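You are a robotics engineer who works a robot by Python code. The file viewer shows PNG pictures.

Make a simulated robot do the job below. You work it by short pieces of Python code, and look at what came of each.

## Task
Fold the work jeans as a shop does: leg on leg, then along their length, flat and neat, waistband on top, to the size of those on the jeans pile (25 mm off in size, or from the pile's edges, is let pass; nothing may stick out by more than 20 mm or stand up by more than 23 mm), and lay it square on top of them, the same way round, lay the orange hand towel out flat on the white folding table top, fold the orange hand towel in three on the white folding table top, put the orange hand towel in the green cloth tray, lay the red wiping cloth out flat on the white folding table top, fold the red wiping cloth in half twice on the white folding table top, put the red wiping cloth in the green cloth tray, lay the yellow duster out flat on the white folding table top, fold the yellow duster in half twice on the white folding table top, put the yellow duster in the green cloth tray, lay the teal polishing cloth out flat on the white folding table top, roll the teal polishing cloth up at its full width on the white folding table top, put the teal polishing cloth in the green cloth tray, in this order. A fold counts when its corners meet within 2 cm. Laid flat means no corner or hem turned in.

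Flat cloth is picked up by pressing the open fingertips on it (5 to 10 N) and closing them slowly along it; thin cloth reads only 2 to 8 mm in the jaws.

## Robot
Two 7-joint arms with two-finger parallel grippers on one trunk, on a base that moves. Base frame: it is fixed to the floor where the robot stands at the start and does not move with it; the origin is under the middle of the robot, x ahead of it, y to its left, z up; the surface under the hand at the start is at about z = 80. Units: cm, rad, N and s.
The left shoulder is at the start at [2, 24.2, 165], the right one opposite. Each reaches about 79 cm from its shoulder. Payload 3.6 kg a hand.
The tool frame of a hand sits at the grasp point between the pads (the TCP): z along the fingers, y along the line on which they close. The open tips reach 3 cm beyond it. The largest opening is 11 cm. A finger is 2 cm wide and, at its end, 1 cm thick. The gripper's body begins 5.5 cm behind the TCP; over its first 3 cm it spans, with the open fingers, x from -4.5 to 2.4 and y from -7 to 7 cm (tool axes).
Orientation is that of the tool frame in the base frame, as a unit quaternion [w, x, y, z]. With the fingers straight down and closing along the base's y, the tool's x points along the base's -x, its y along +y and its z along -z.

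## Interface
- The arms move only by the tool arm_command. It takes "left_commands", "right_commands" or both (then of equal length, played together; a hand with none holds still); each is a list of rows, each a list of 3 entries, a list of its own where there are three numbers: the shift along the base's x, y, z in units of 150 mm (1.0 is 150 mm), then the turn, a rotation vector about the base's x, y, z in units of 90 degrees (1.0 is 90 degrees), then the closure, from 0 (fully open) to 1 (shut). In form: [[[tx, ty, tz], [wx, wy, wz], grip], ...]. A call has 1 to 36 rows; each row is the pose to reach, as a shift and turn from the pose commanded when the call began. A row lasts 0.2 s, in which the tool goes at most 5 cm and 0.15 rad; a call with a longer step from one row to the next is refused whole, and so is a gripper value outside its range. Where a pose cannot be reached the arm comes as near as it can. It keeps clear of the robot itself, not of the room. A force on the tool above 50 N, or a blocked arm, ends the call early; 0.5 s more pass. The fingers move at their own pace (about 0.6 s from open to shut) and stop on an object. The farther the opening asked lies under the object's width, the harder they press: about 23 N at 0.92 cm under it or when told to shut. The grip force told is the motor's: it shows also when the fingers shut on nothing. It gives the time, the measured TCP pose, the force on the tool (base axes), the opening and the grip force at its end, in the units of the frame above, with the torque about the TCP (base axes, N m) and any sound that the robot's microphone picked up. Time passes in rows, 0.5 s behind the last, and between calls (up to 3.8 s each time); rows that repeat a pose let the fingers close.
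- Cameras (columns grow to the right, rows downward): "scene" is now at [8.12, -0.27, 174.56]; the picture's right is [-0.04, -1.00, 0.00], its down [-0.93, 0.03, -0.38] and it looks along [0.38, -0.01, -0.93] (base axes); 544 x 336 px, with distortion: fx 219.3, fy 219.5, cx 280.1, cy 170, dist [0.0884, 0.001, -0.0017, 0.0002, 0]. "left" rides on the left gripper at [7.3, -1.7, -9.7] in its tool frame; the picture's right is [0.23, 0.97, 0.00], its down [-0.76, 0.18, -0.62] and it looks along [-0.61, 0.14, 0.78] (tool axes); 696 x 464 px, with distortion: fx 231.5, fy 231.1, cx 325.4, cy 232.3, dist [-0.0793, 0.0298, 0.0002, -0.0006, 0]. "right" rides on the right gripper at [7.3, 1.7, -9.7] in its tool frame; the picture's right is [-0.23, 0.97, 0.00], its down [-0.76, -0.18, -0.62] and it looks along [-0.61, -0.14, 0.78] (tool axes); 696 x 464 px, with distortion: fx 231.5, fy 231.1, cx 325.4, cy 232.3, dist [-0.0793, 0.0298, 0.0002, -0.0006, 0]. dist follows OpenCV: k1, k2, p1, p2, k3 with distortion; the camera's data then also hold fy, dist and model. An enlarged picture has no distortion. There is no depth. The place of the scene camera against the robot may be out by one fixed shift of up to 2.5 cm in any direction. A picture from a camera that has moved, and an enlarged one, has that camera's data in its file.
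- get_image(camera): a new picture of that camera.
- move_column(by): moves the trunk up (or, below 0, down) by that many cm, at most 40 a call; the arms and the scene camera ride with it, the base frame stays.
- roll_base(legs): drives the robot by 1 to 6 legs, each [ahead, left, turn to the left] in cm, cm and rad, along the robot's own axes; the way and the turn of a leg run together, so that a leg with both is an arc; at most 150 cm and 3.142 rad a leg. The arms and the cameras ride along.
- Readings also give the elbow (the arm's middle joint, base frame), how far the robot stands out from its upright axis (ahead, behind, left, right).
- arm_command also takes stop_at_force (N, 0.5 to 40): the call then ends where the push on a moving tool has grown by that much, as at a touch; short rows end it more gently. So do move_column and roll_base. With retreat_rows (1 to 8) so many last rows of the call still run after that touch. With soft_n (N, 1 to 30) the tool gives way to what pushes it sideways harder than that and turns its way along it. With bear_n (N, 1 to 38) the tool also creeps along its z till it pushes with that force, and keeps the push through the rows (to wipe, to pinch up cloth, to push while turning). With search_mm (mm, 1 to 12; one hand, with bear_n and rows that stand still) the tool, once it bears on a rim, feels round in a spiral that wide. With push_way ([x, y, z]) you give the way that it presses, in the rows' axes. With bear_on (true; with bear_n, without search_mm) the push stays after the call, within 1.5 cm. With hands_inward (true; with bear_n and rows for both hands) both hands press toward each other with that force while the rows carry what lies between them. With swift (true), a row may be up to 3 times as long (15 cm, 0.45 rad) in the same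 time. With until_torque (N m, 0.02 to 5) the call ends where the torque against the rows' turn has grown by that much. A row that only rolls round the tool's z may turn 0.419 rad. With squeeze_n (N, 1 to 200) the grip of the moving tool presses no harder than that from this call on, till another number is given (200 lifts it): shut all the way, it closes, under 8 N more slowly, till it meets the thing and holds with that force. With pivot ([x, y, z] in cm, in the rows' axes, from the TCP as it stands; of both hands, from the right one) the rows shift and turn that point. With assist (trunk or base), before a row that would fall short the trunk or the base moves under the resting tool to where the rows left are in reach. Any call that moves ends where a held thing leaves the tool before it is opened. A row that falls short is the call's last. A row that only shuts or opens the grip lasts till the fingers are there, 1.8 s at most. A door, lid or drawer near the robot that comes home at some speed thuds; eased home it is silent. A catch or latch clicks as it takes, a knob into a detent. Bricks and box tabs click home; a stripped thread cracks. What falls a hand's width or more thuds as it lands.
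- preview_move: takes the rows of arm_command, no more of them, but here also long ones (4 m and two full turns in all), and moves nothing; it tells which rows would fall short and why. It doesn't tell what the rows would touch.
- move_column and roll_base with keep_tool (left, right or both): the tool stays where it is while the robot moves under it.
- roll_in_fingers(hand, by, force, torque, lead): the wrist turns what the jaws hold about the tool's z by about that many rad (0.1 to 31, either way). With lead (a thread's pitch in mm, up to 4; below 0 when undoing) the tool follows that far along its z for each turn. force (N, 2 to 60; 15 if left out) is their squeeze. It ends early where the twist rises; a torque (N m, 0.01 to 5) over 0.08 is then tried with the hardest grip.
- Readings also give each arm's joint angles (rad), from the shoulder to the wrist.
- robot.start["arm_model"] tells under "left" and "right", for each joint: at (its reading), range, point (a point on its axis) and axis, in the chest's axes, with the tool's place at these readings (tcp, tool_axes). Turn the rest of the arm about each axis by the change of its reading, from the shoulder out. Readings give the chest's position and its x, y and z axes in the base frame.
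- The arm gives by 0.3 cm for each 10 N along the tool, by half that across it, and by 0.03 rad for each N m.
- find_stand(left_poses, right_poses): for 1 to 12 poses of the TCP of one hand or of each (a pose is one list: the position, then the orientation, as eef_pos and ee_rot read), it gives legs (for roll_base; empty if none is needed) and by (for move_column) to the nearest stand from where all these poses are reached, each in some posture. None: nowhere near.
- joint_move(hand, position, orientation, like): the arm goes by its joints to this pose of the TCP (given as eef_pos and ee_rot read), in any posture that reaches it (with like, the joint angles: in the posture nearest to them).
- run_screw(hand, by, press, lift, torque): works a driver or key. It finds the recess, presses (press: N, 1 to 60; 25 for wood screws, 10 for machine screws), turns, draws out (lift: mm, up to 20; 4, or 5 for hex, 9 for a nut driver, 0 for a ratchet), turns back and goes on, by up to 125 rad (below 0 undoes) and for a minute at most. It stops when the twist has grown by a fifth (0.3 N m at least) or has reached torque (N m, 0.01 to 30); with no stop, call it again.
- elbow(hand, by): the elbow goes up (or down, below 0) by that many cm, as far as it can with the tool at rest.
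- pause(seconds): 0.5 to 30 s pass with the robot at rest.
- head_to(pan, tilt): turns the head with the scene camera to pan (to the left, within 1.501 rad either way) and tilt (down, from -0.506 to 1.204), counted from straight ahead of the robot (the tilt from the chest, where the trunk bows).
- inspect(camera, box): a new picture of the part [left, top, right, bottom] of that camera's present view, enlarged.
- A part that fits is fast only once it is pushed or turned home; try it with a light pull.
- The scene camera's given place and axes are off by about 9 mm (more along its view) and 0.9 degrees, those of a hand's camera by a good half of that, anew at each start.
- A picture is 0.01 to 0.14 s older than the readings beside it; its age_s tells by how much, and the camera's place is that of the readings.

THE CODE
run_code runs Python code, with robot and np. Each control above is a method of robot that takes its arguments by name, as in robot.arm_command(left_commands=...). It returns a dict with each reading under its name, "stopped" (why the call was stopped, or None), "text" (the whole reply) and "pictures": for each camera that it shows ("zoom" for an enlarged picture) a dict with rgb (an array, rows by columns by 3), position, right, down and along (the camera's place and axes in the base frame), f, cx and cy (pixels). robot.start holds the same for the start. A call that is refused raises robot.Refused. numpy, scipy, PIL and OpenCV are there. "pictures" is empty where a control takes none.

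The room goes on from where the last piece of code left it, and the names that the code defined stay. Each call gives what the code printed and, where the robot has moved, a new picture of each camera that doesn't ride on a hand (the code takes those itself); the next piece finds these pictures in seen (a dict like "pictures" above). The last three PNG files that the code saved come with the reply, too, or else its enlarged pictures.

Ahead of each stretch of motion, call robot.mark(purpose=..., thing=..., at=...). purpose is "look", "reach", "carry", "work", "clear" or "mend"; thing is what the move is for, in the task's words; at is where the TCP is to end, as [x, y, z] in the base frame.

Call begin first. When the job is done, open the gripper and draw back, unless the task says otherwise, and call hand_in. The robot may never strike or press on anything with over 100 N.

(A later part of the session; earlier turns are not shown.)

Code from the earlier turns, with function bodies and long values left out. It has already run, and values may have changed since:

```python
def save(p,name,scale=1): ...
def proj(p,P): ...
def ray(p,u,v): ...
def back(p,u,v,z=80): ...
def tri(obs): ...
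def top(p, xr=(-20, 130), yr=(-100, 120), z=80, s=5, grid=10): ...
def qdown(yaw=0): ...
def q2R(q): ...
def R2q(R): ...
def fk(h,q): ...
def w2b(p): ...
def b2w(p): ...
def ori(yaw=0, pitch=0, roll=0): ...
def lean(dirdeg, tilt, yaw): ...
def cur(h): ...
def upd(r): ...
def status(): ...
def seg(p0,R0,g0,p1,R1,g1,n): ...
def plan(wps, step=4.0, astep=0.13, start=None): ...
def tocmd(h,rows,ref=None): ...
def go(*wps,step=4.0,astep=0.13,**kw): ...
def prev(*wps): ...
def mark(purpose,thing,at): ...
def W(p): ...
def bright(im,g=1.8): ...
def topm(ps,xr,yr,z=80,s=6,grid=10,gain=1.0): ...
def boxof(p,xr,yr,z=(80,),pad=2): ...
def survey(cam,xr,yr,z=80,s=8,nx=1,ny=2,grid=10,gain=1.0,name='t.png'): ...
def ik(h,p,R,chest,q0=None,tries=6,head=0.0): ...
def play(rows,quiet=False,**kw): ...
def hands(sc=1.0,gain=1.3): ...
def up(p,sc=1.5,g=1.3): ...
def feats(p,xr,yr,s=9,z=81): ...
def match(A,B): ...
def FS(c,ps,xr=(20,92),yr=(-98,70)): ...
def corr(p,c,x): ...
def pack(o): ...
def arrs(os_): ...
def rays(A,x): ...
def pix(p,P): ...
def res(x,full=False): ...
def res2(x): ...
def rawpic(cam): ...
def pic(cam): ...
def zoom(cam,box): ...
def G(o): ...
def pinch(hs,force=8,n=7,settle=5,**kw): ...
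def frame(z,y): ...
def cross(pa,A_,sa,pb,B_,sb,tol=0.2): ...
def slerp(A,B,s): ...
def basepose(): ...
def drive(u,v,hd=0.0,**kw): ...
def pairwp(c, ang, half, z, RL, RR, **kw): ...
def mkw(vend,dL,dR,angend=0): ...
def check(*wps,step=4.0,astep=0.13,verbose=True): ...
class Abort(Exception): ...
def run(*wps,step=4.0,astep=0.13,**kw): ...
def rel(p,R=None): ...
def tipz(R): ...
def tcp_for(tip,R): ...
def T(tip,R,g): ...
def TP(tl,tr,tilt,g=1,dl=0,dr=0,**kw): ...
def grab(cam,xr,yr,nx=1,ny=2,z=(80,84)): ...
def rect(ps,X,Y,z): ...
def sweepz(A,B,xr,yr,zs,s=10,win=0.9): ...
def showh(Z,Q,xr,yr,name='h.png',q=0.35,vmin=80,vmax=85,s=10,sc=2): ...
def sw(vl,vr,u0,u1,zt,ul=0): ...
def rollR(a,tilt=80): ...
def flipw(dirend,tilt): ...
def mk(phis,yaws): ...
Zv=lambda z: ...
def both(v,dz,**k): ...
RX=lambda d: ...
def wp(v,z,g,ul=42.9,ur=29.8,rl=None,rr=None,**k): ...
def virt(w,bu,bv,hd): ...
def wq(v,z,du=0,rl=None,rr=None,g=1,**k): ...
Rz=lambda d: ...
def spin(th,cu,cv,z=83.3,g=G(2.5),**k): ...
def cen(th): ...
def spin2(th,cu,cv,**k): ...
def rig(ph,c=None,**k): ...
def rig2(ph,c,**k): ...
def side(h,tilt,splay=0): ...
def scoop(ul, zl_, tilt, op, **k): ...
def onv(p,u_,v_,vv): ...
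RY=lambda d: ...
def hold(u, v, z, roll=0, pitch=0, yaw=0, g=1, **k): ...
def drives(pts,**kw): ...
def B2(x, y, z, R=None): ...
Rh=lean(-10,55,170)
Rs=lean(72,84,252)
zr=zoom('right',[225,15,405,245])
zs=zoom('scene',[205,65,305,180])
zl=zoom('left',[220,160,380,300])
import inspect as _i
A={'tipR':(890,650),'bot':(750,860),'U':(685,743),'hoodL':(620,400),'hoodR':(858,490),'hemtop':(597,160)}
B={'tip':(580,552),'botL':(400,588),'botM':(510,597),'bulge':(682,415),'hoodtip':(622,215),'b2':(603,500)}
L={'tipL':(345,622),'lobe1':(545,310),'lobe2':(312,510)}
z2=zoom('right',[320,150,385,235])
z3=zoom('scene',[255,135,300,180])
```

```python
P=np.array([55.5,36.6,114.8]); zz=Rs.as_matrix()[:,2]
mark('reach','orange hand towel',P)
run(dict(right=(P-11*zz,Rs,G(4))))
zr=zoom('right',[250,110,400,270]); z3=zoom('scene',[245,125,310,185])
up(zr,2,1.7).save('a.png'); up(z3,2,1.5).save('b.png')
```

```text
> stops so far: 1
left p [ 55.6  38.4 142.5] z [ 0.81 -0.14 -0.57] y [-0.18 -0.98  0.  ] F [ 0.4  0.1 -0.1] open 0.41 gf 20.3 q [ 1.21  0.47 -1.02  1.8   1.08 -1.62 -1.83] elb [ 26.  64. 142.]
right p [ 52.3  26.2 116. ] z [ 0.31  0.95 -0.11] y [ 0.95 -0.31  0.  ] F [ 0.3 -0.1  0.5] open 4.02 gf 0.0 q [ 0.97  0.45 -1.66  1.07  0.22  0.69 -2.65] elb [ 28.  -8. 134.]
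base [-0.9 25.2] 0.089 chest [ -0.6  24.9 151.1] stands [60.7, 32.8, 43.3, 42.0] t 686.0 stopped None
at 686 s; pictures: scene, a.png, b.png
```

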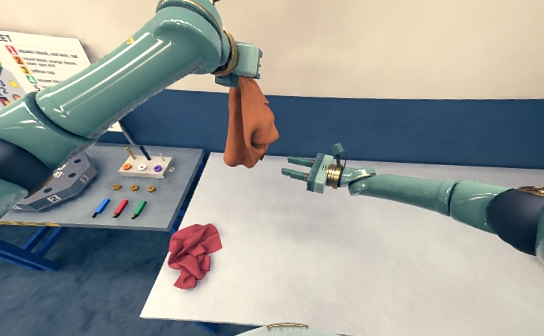

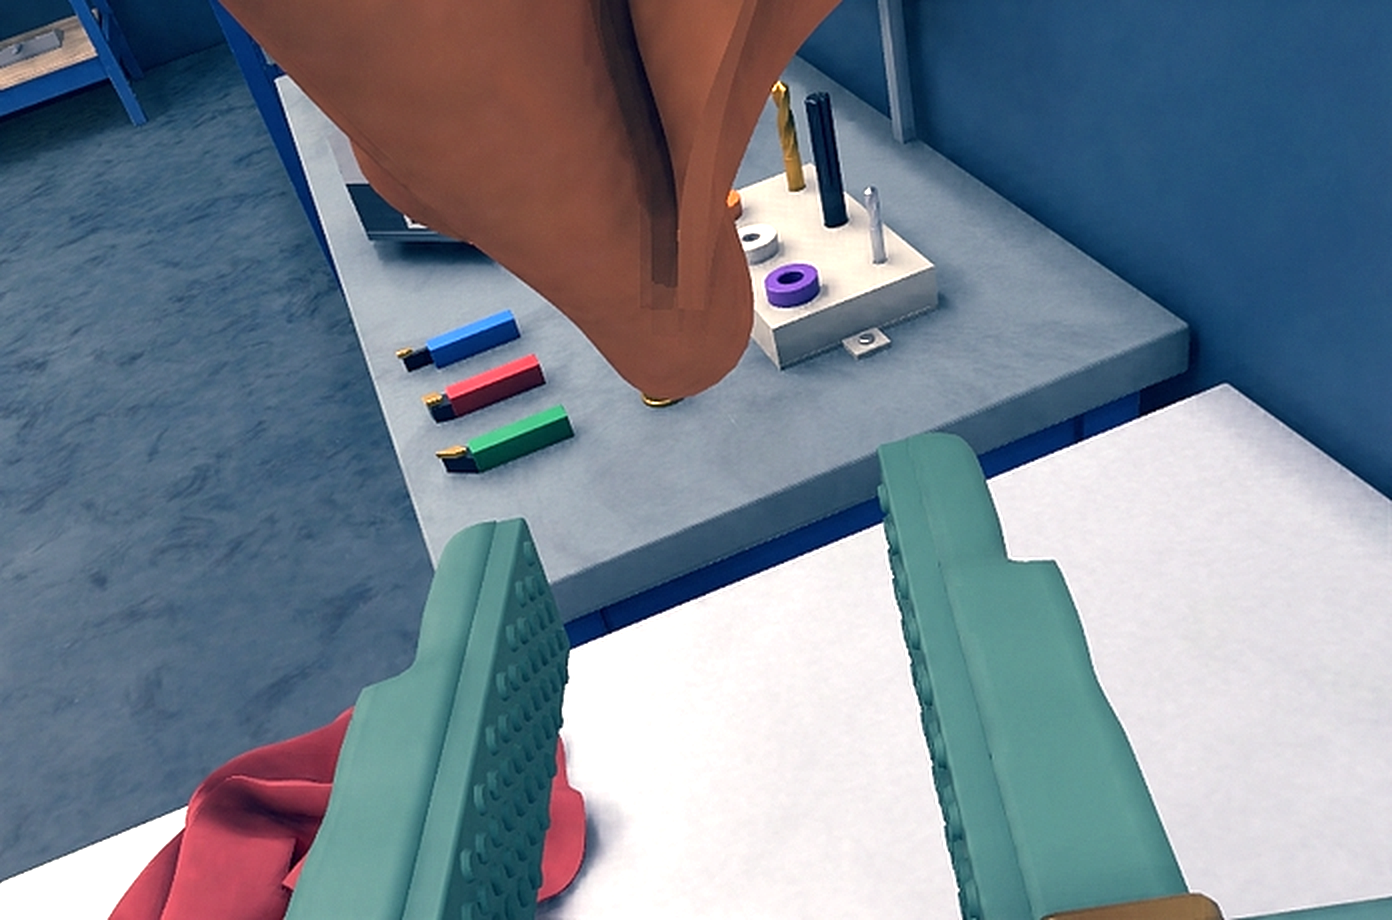

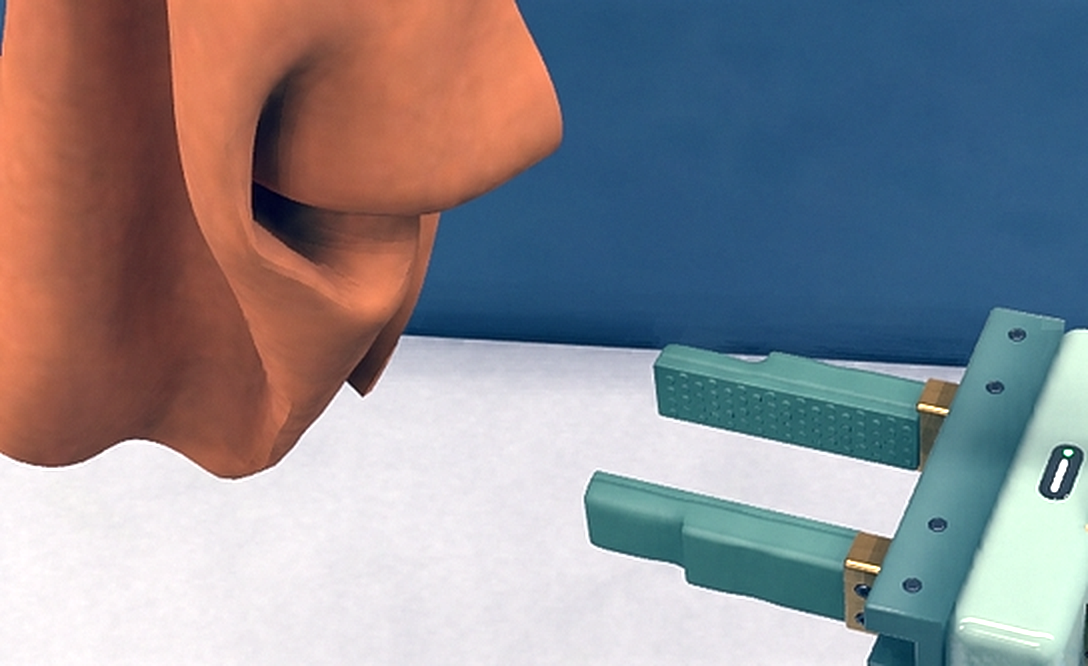

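```python
from PIL import Image
import cv2
def enh(p,sc=2,clip=4.0):
    a=p['rgb']; a=cv2.resize(a,None,fx=sc,fy=sc,interpolation=cv2.INTER_CUBIC)
    a=cv2.GaussianBlur(a,(0,0),sc*0.6)
    lab=cv2.cvtColor(a,cv2.COLOR_RGB2LAB)
    lab[...,0]=cv2.createCLAHE(clipLimit=clip,tileGridSize=(4,4)).apply(lab[...,0])
    return Image.fromarray(cv2.cvtColor(lab,cv2.COLOR_LAB2RGB))
z4=zoom('right',[270,50,390,190])
enh(z4,2,6).save('a.png'); enh(z2,1.8,6).save('b.png')
print(tri([(zr,692/2,307/2),(z3,365/2,395/2)]))
print(tri([(zr,680/2,398/2),(z3,232/2,477/2)]))
print(tri([(zr,680/2,398/2),(z2,370/1.8,785/1.8)]))
```

```text
(array([ 55.15315999,  36.38681651, 114.61709458]), [np.float64(0.0028812141640545633), np.float64(0.0028812141640521347)])
(array([ 55.3335023 ,  40.60059512, 110.55034505]), [np.float64(0.003990635729991659), np.float64(0.003990635729982883)])
(array([ 55.03793148,  40.24931381, 110.8325627 ]), [np.float64(0.22804030458302046), np.float64(0.22804030458303662)])
at 687 s; pictures: a.png, b.png
```

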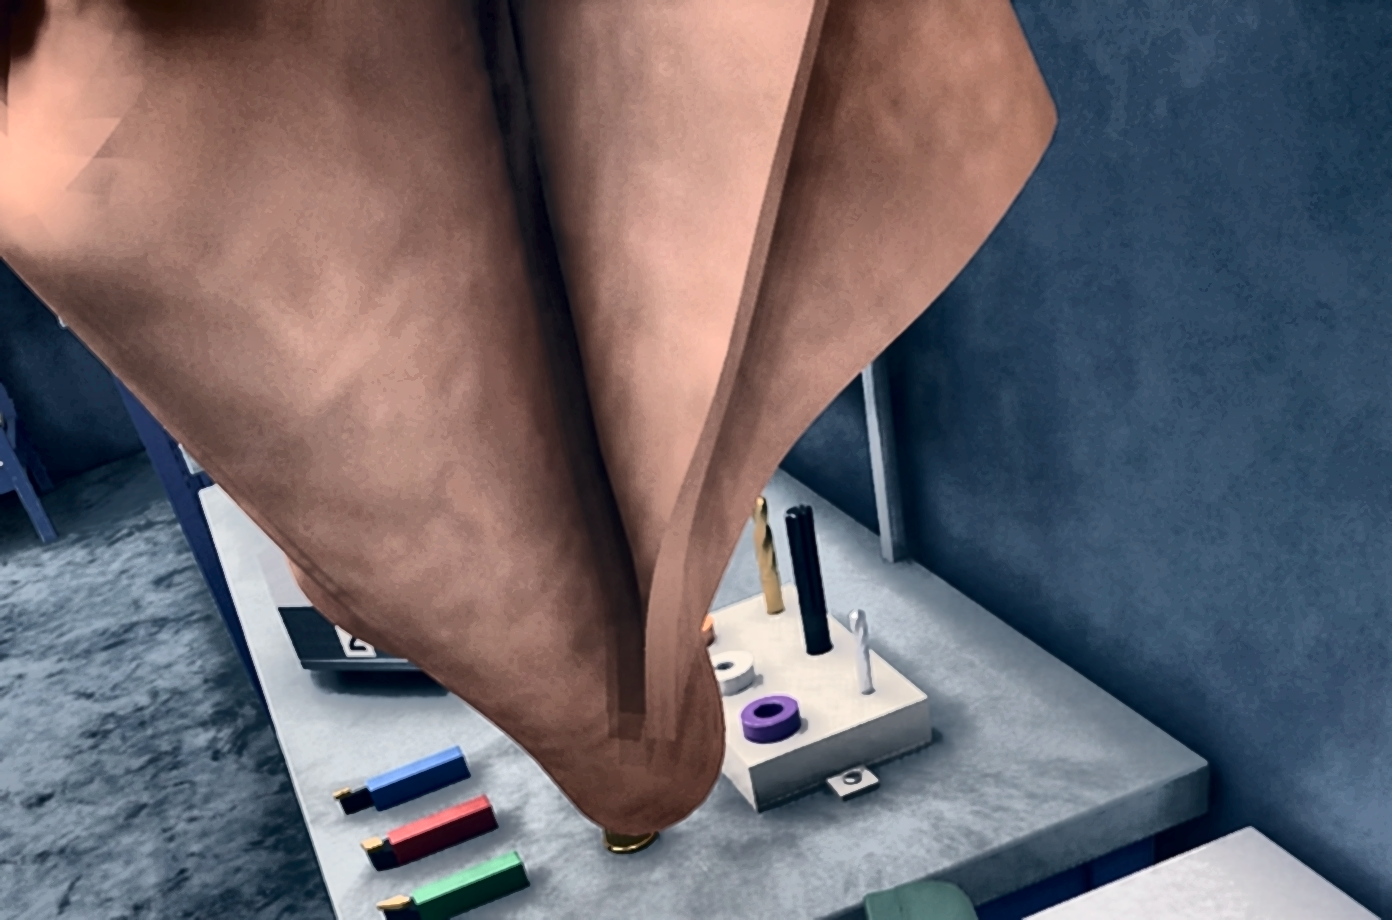

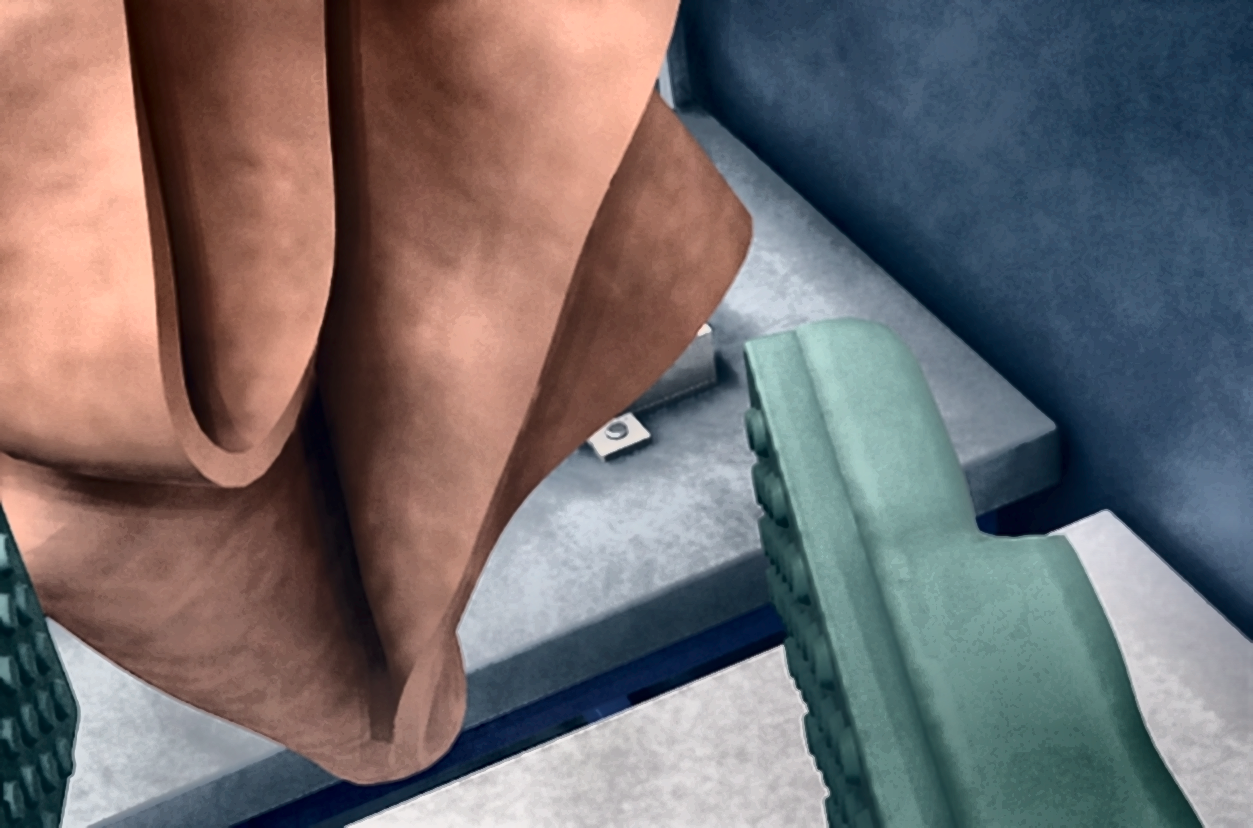

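```python
tip=np.array([55.55,38.0,116.0])
mark('reach','orange hand towel',tip-3*zz)
run(dict(right=T(tip,Rs,G(3)),step=2.5))
z4=zoom('right',[270,130,390,270]); z3=zoom('scene',[245,125,310,185])
enh(z4,2,3).save('a.png'); up(z3,2,1.5).save('b.png')
```

```text
> stops so far: 1
left p [ 55.6  38.4 142.5] z [ 0.81 -0.14 -0.57] y [-0.18 -0.98  0.  ] F [ 0.4 -1.3 -0.3] open 0.41 gf 20.9 q [ 1.22  0.47 -1.02  1.8   1.08 -1.62 -1.83] elb [ 26.  63. 142.]
right p [ 54.4  35.4 116.4] z [ 0.3   0.95 -0.09] y [ 0.95 -0.3   0.  ] F [-0.3 -0.2 -0.5] open 3.03 gf 0.1 q [ 1.    0.14 -1.69  0.74  0.24  0.72 -2.61] elb [ 29.   2. 134.]
base [-0.9 25.2] 0.089 chest [ -0.6  24.9 151. ] stands [60.7, 32.8, 43.2, 32.6] t 688.8 stopped None
at 689 s; pictures: scene, a.png, b.png
```

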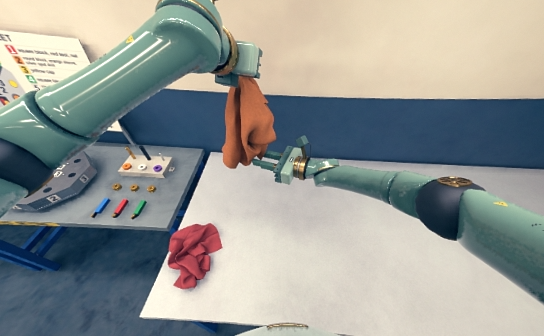

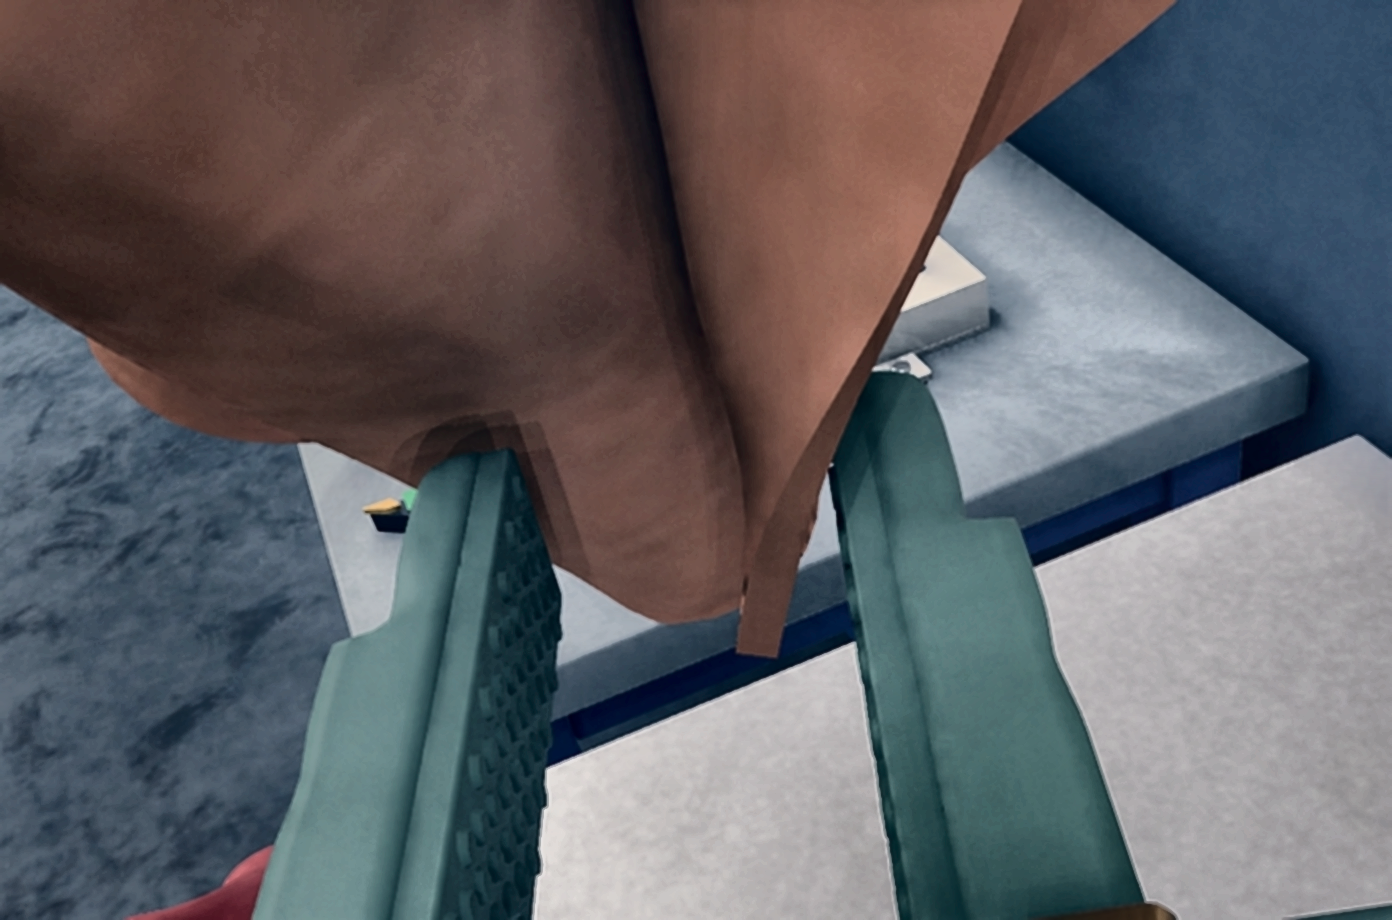

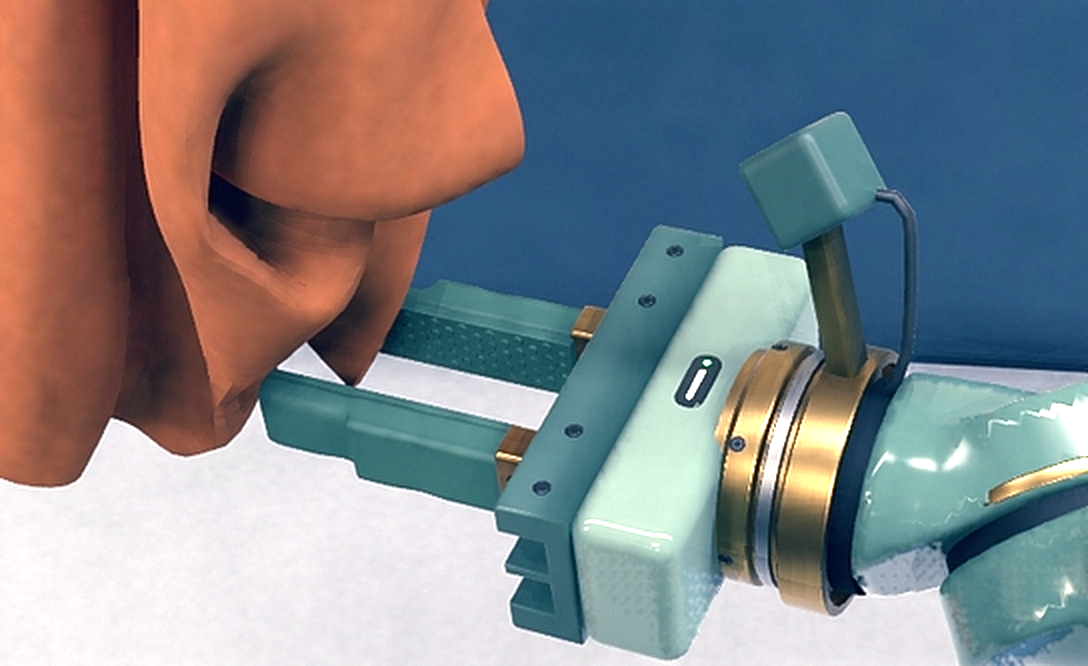

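```python
p,R=cur('right'); yy=Rs.as_matrix()[:,1]
q=p+0.6*yy+np.array([0,0,0.4])-0.2*zz
go(dict(right=(q,Rs,G(1.5)),n=2),dict(right=(q,Rs,1.0),n=3),dict(right=(q,Rs,1.0),n=2))
z4=zoom('right',[270,130,390,270]); z3=zoom('scene',[245,125,310,185])
enh(z4,2,3).save('a.png'); up(z3,2,1.5).save('b.png')
```

```text
> stops so far: 1
left p [ 55.6  38.4 142.5] z [ 0.81 -0.14 -0.57] y [-0.18 -0.98  0.  ] F [-0.1  0.1 -0.7] open 0.41 gf 20.3 q [ 1.22  0.47 -1.02  1.8   1.08 -1.62 -1.83] elb [ 26.  63. 142.]
right p [ 54.9  35.  116.7] z [ 0.31  0.94 -0.11] y [ 0.95 -0.31 -0.01] F [0.  0.3 0. ] open 0.31 gf 23.1 q [ 1.02  0.15 -1.69  0.75  0.24  0.7  -2.58] elb [ 30.   2. 134.]
base [-0.9 25.2] 0.089 chest [ -0.6  24.9 151. ] stands [60.7, 32.8, 43.2, 32.9] t 697.5 stopped None
at 698 s; pictures: scene, a.png, b.png
```

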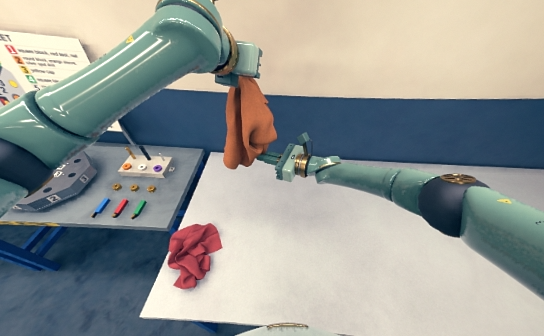

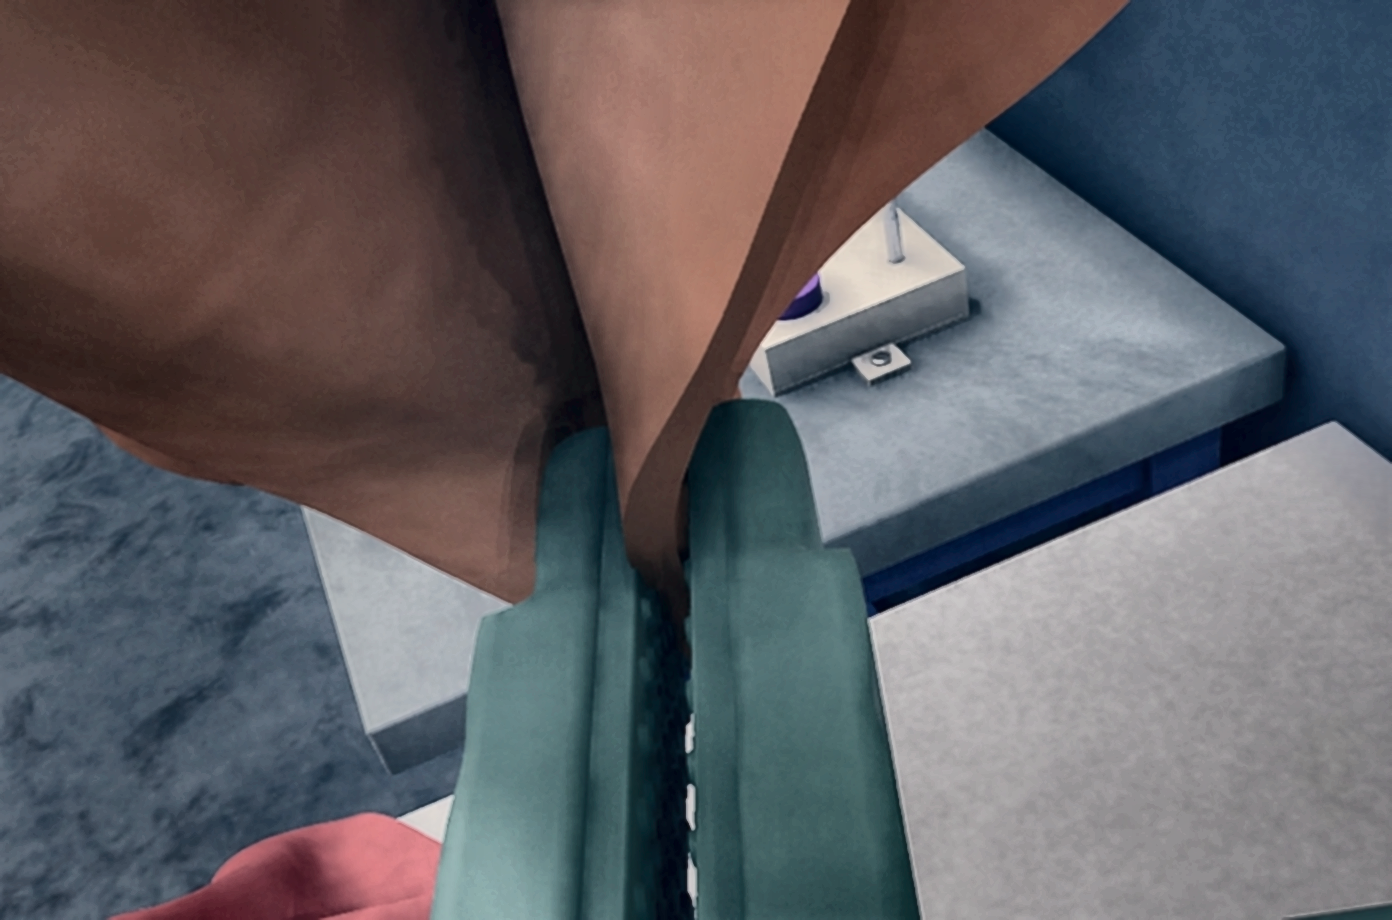

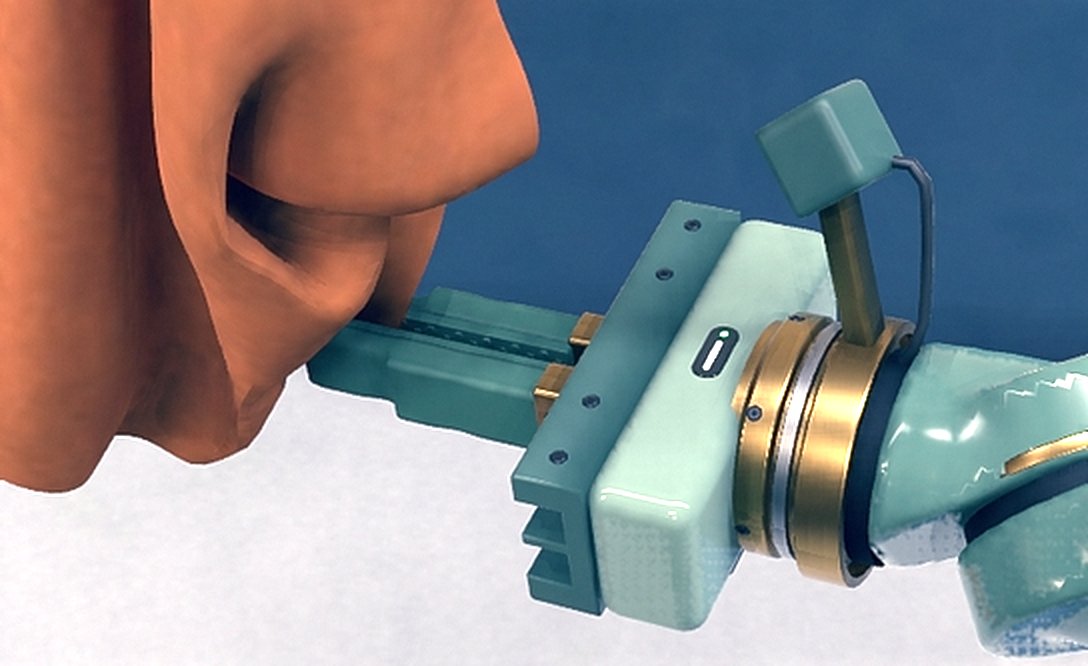

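```python
R1=lean(60,50,245)
mark('work','orange hand towel',(54,13,139))
run(dict(right=T(np.array([55.5,24,121]),slerp(Rs,R1,0.3),1.0)),dict(right=T(np.array([56.5,15,137]),R1,1.0)),step=3.5)
ps=zoom('scene',[190,40,370,190]); pr=pic('right')
up(ps,2.2,1.3).save('a.png'); up(pr,1.8,1.4).save('b.png')
```

```text
> stops so far: 1
left p [ 55.6  38.4 142.6] z [ 0.81 -0.14 -0.57] y [-0.18 -0.98  0.  ] F [ 0.1  0.1 -0.5] open 0.41 gf 20.6 q [ 1.21  0.47 -1.02  1.8   1.07 -1.62 -1.83] elb [ 26.  63. 142.]
right p [ 55.4  12.7 138.5] z [ 0.38  0.67 -0.64] y [ 0.89 -0.44  0.07] F [-0.9  0.2 -1.7] open 0.31 gf 22.9 q [ 2.22  0.64 -2.57  1.67 -0.13  0.36 -1.39] elb [ 27. -14. 164.]
base [-0.9 25.2] 0.089 chest [ -0.7  24.9 151. ] stands [60.6, 32.8, 43.2, 49.4] t 700.2 stopped None
at 701 s; pictures: scene, a.png, b.png
```

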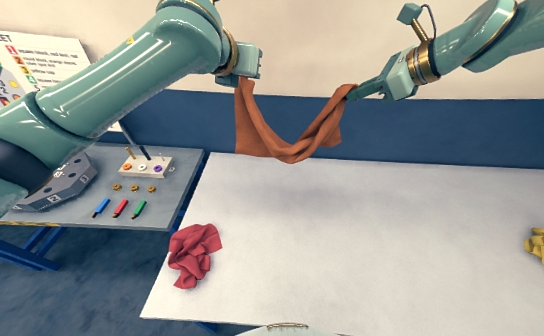

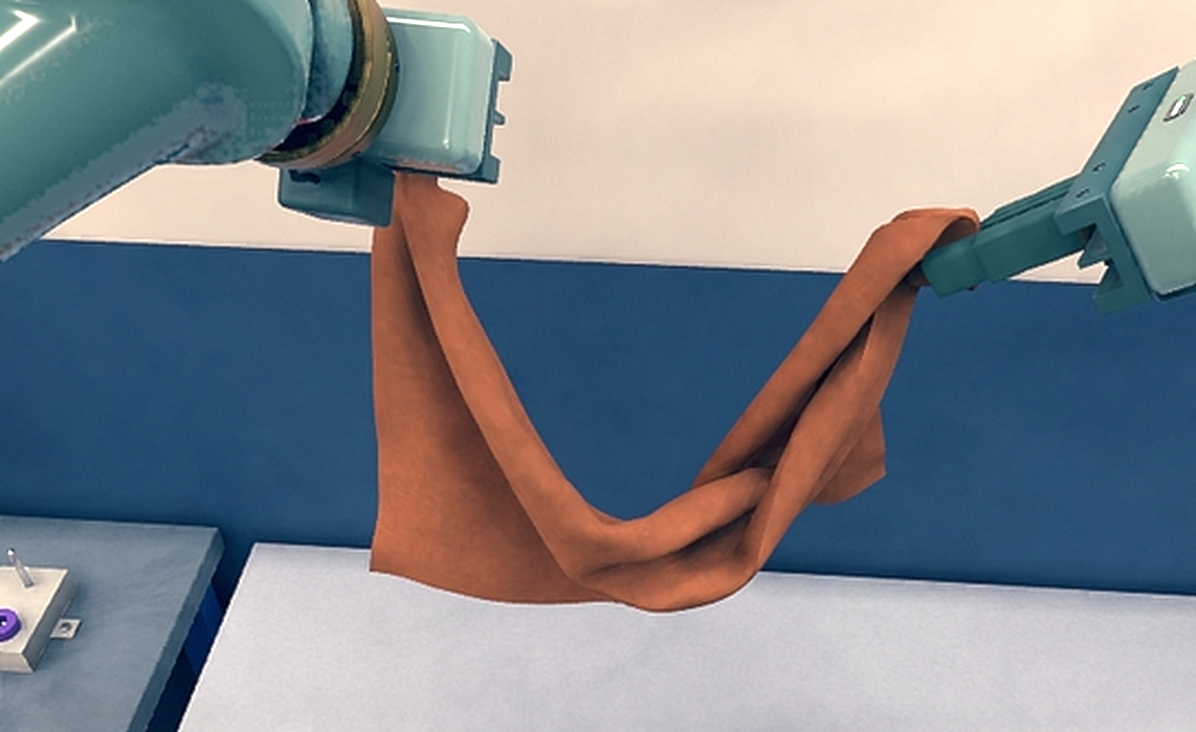

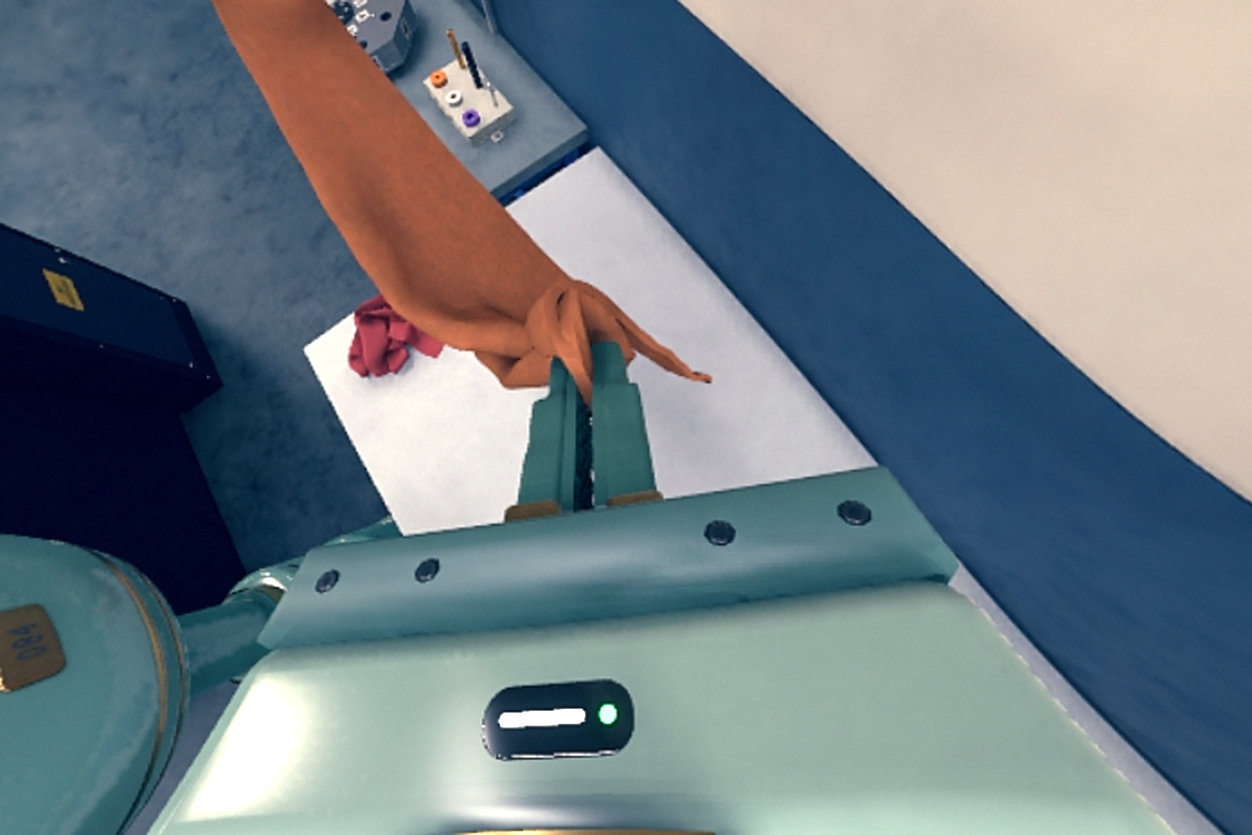

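```python
R2=lean(45,35,250)
run(dict(right=T(np.array([57,-6,139]),R2,1.0)),step=3.5)
ps=zoom('scene',[190,40,440,200]); pr=pic('right'); pl=pic('left')
up(ps,2.4,1.3).save('a.png'); up(pr,1.8,1.4).save('b.png'); up(pl,1.8,1.4).save('c.png')
```

```text
> stops so far: 1
left p [ 55.6  38.4 142.6] z [ 0.8  -0.14 -0.58] y [-0.18 -0.98  0.  ] F [ 0.2 -0.1 -0.4] open 0.41 gf 20.7 q [ 1.22  0.47 -1.02  1.8   1.08 -1.63 -1.82] elb [ 26.  63. 142.]
right p [ 55.7  -7.1 141.8] z [ 0.41  0.41 -0.82] y [ 0.88 -0.4   0.24] F [ 0.8  1.1 -0.6] open 0.31 gf 22.9 q [ 2.33  1.   -2.48  1.51 -1.11  0.96 -1.25] elb [ 20. -23. 162.]
base [-0.9 25.2] 0.089 chest [ -0.6  24.9 150.8] stands [60.7, 32.8, 43.2, 56.8] t 706.4 stopped None
at 707 s; pictures: scene, a.png, b.png, c.png
```

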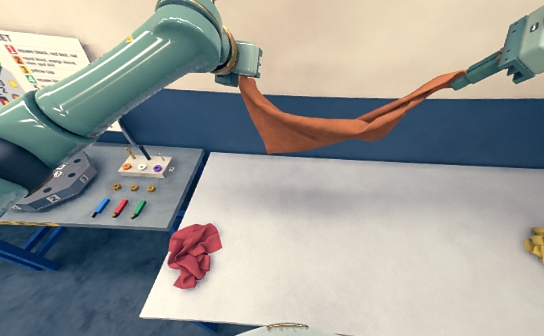

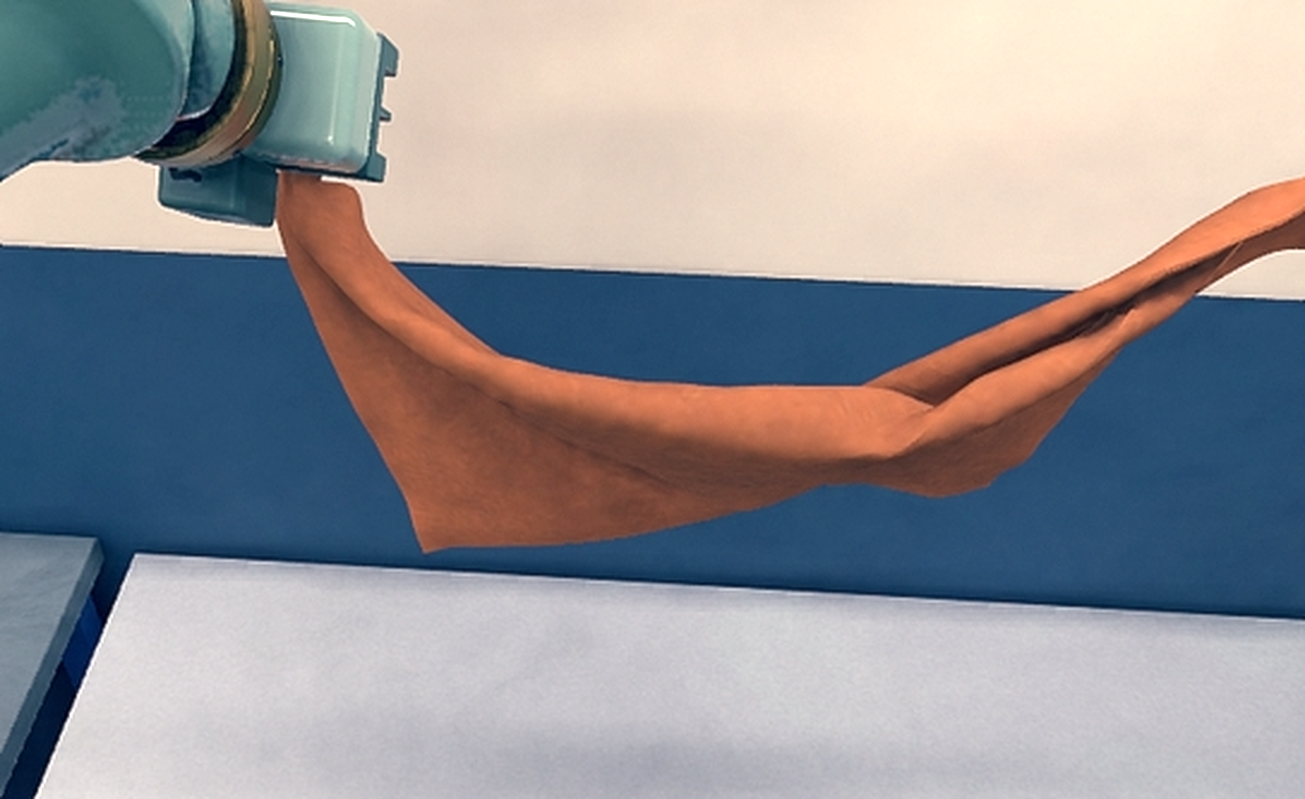

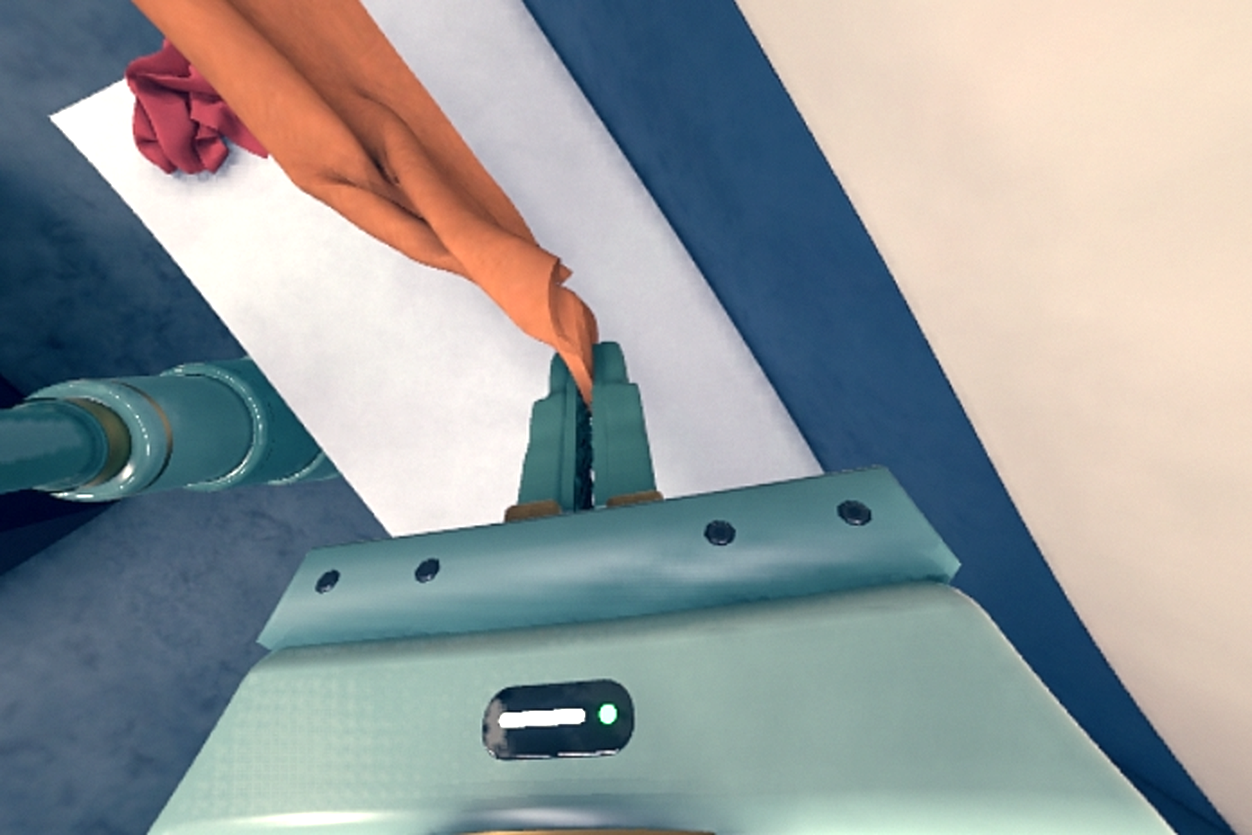

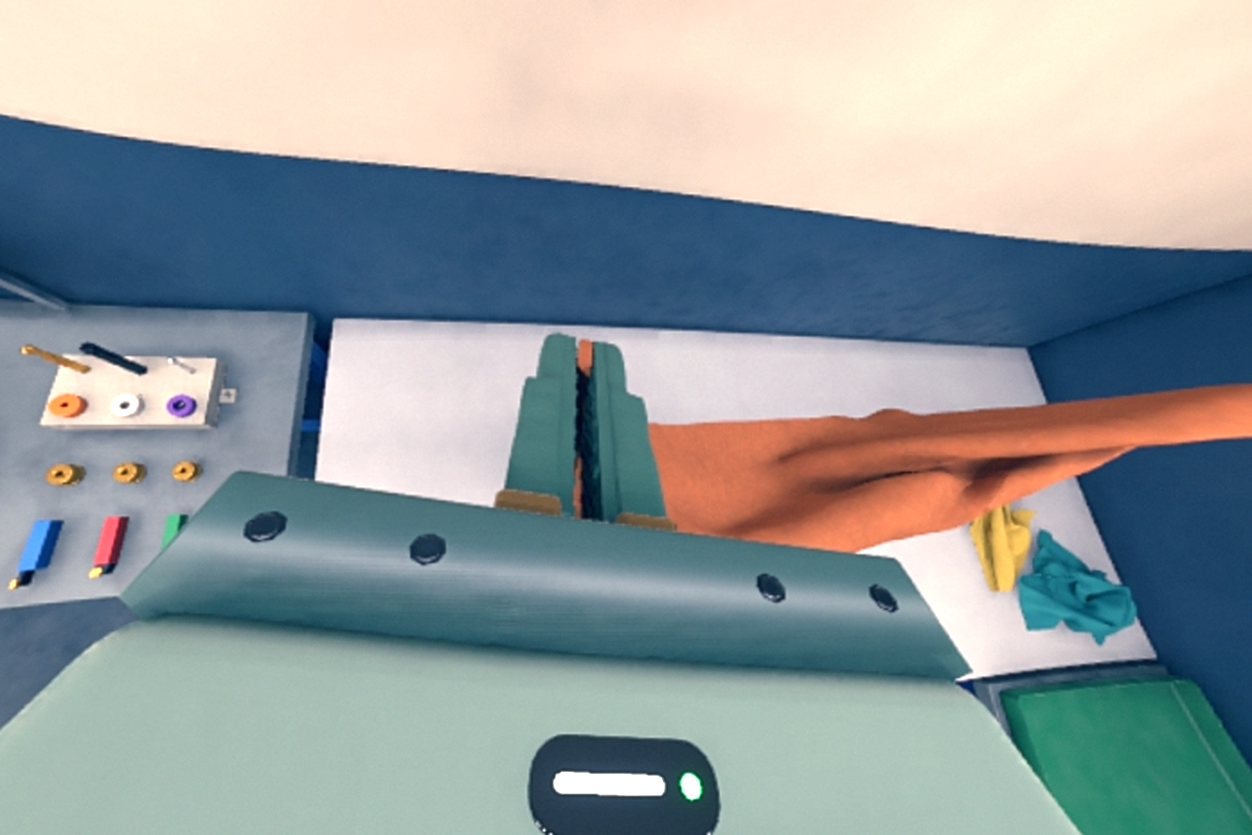

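```python
RB=lean(30,20,255)
Ls=lean(-72,80,108)
mark('work','orange hand towel',(52,34,121))
wps=[dict(right=T(np.array([53,12,144]),RB,1.0),left=(np.array([52,30,116]),slerp(Rh,Ls,0.5),1.0)),
     dict(right=(),left=(np.array([51.5,30,114]),slerp(Rh,Ls,0.6),G(4)),n=3),
     dict(right=(),left=(np.array([49,36,116]),Ls,G(4)))]
run(*wps,step=3.5)
upd(robot.pause(seconds=2))
ps=zoom('scene',[250,40,410,240]); pr=pic('right'); pl=pic('left')
up(ps,2.4,1.3).save('a.png'); up(pr,1.8,1.4).save('b.png'); up(pl,1.8,1.4).save('c.png')
```

```text
> stops so far: 1
left p [ 48.8  35.9 116. ] z [ 0.31 -0.94 -0.17] y [-0.95 -0.31  0.  ] F [ 0.3  0.4 -0.4] open 4.04 gf 0.1 q [ 1.08  0.52 -1.83  1.1   0.08  0.86 -2.57] elb [ 23.  65. 137.]
right p [ 52.3  11.5 147. ] z [ 0.29  0.17 -0.94] y [ 0.93 -0.28  0.24] F [ 1.3 -0.1 -1.4] open 0.31 gf 23.2 q [ 2.28  0.6  -2.15  1.61 -1.51  1.31 -0.75] elb [ 26. -13. 167.]
base [-0.9 25.2] 0.089 chest [ -0.8  25.1 150.9] stands [55.8, 32.8, 44.6, 47.4] t 711.4 stopped None
at 714 s; pictures: scene, a.png, b.png, c.png
```

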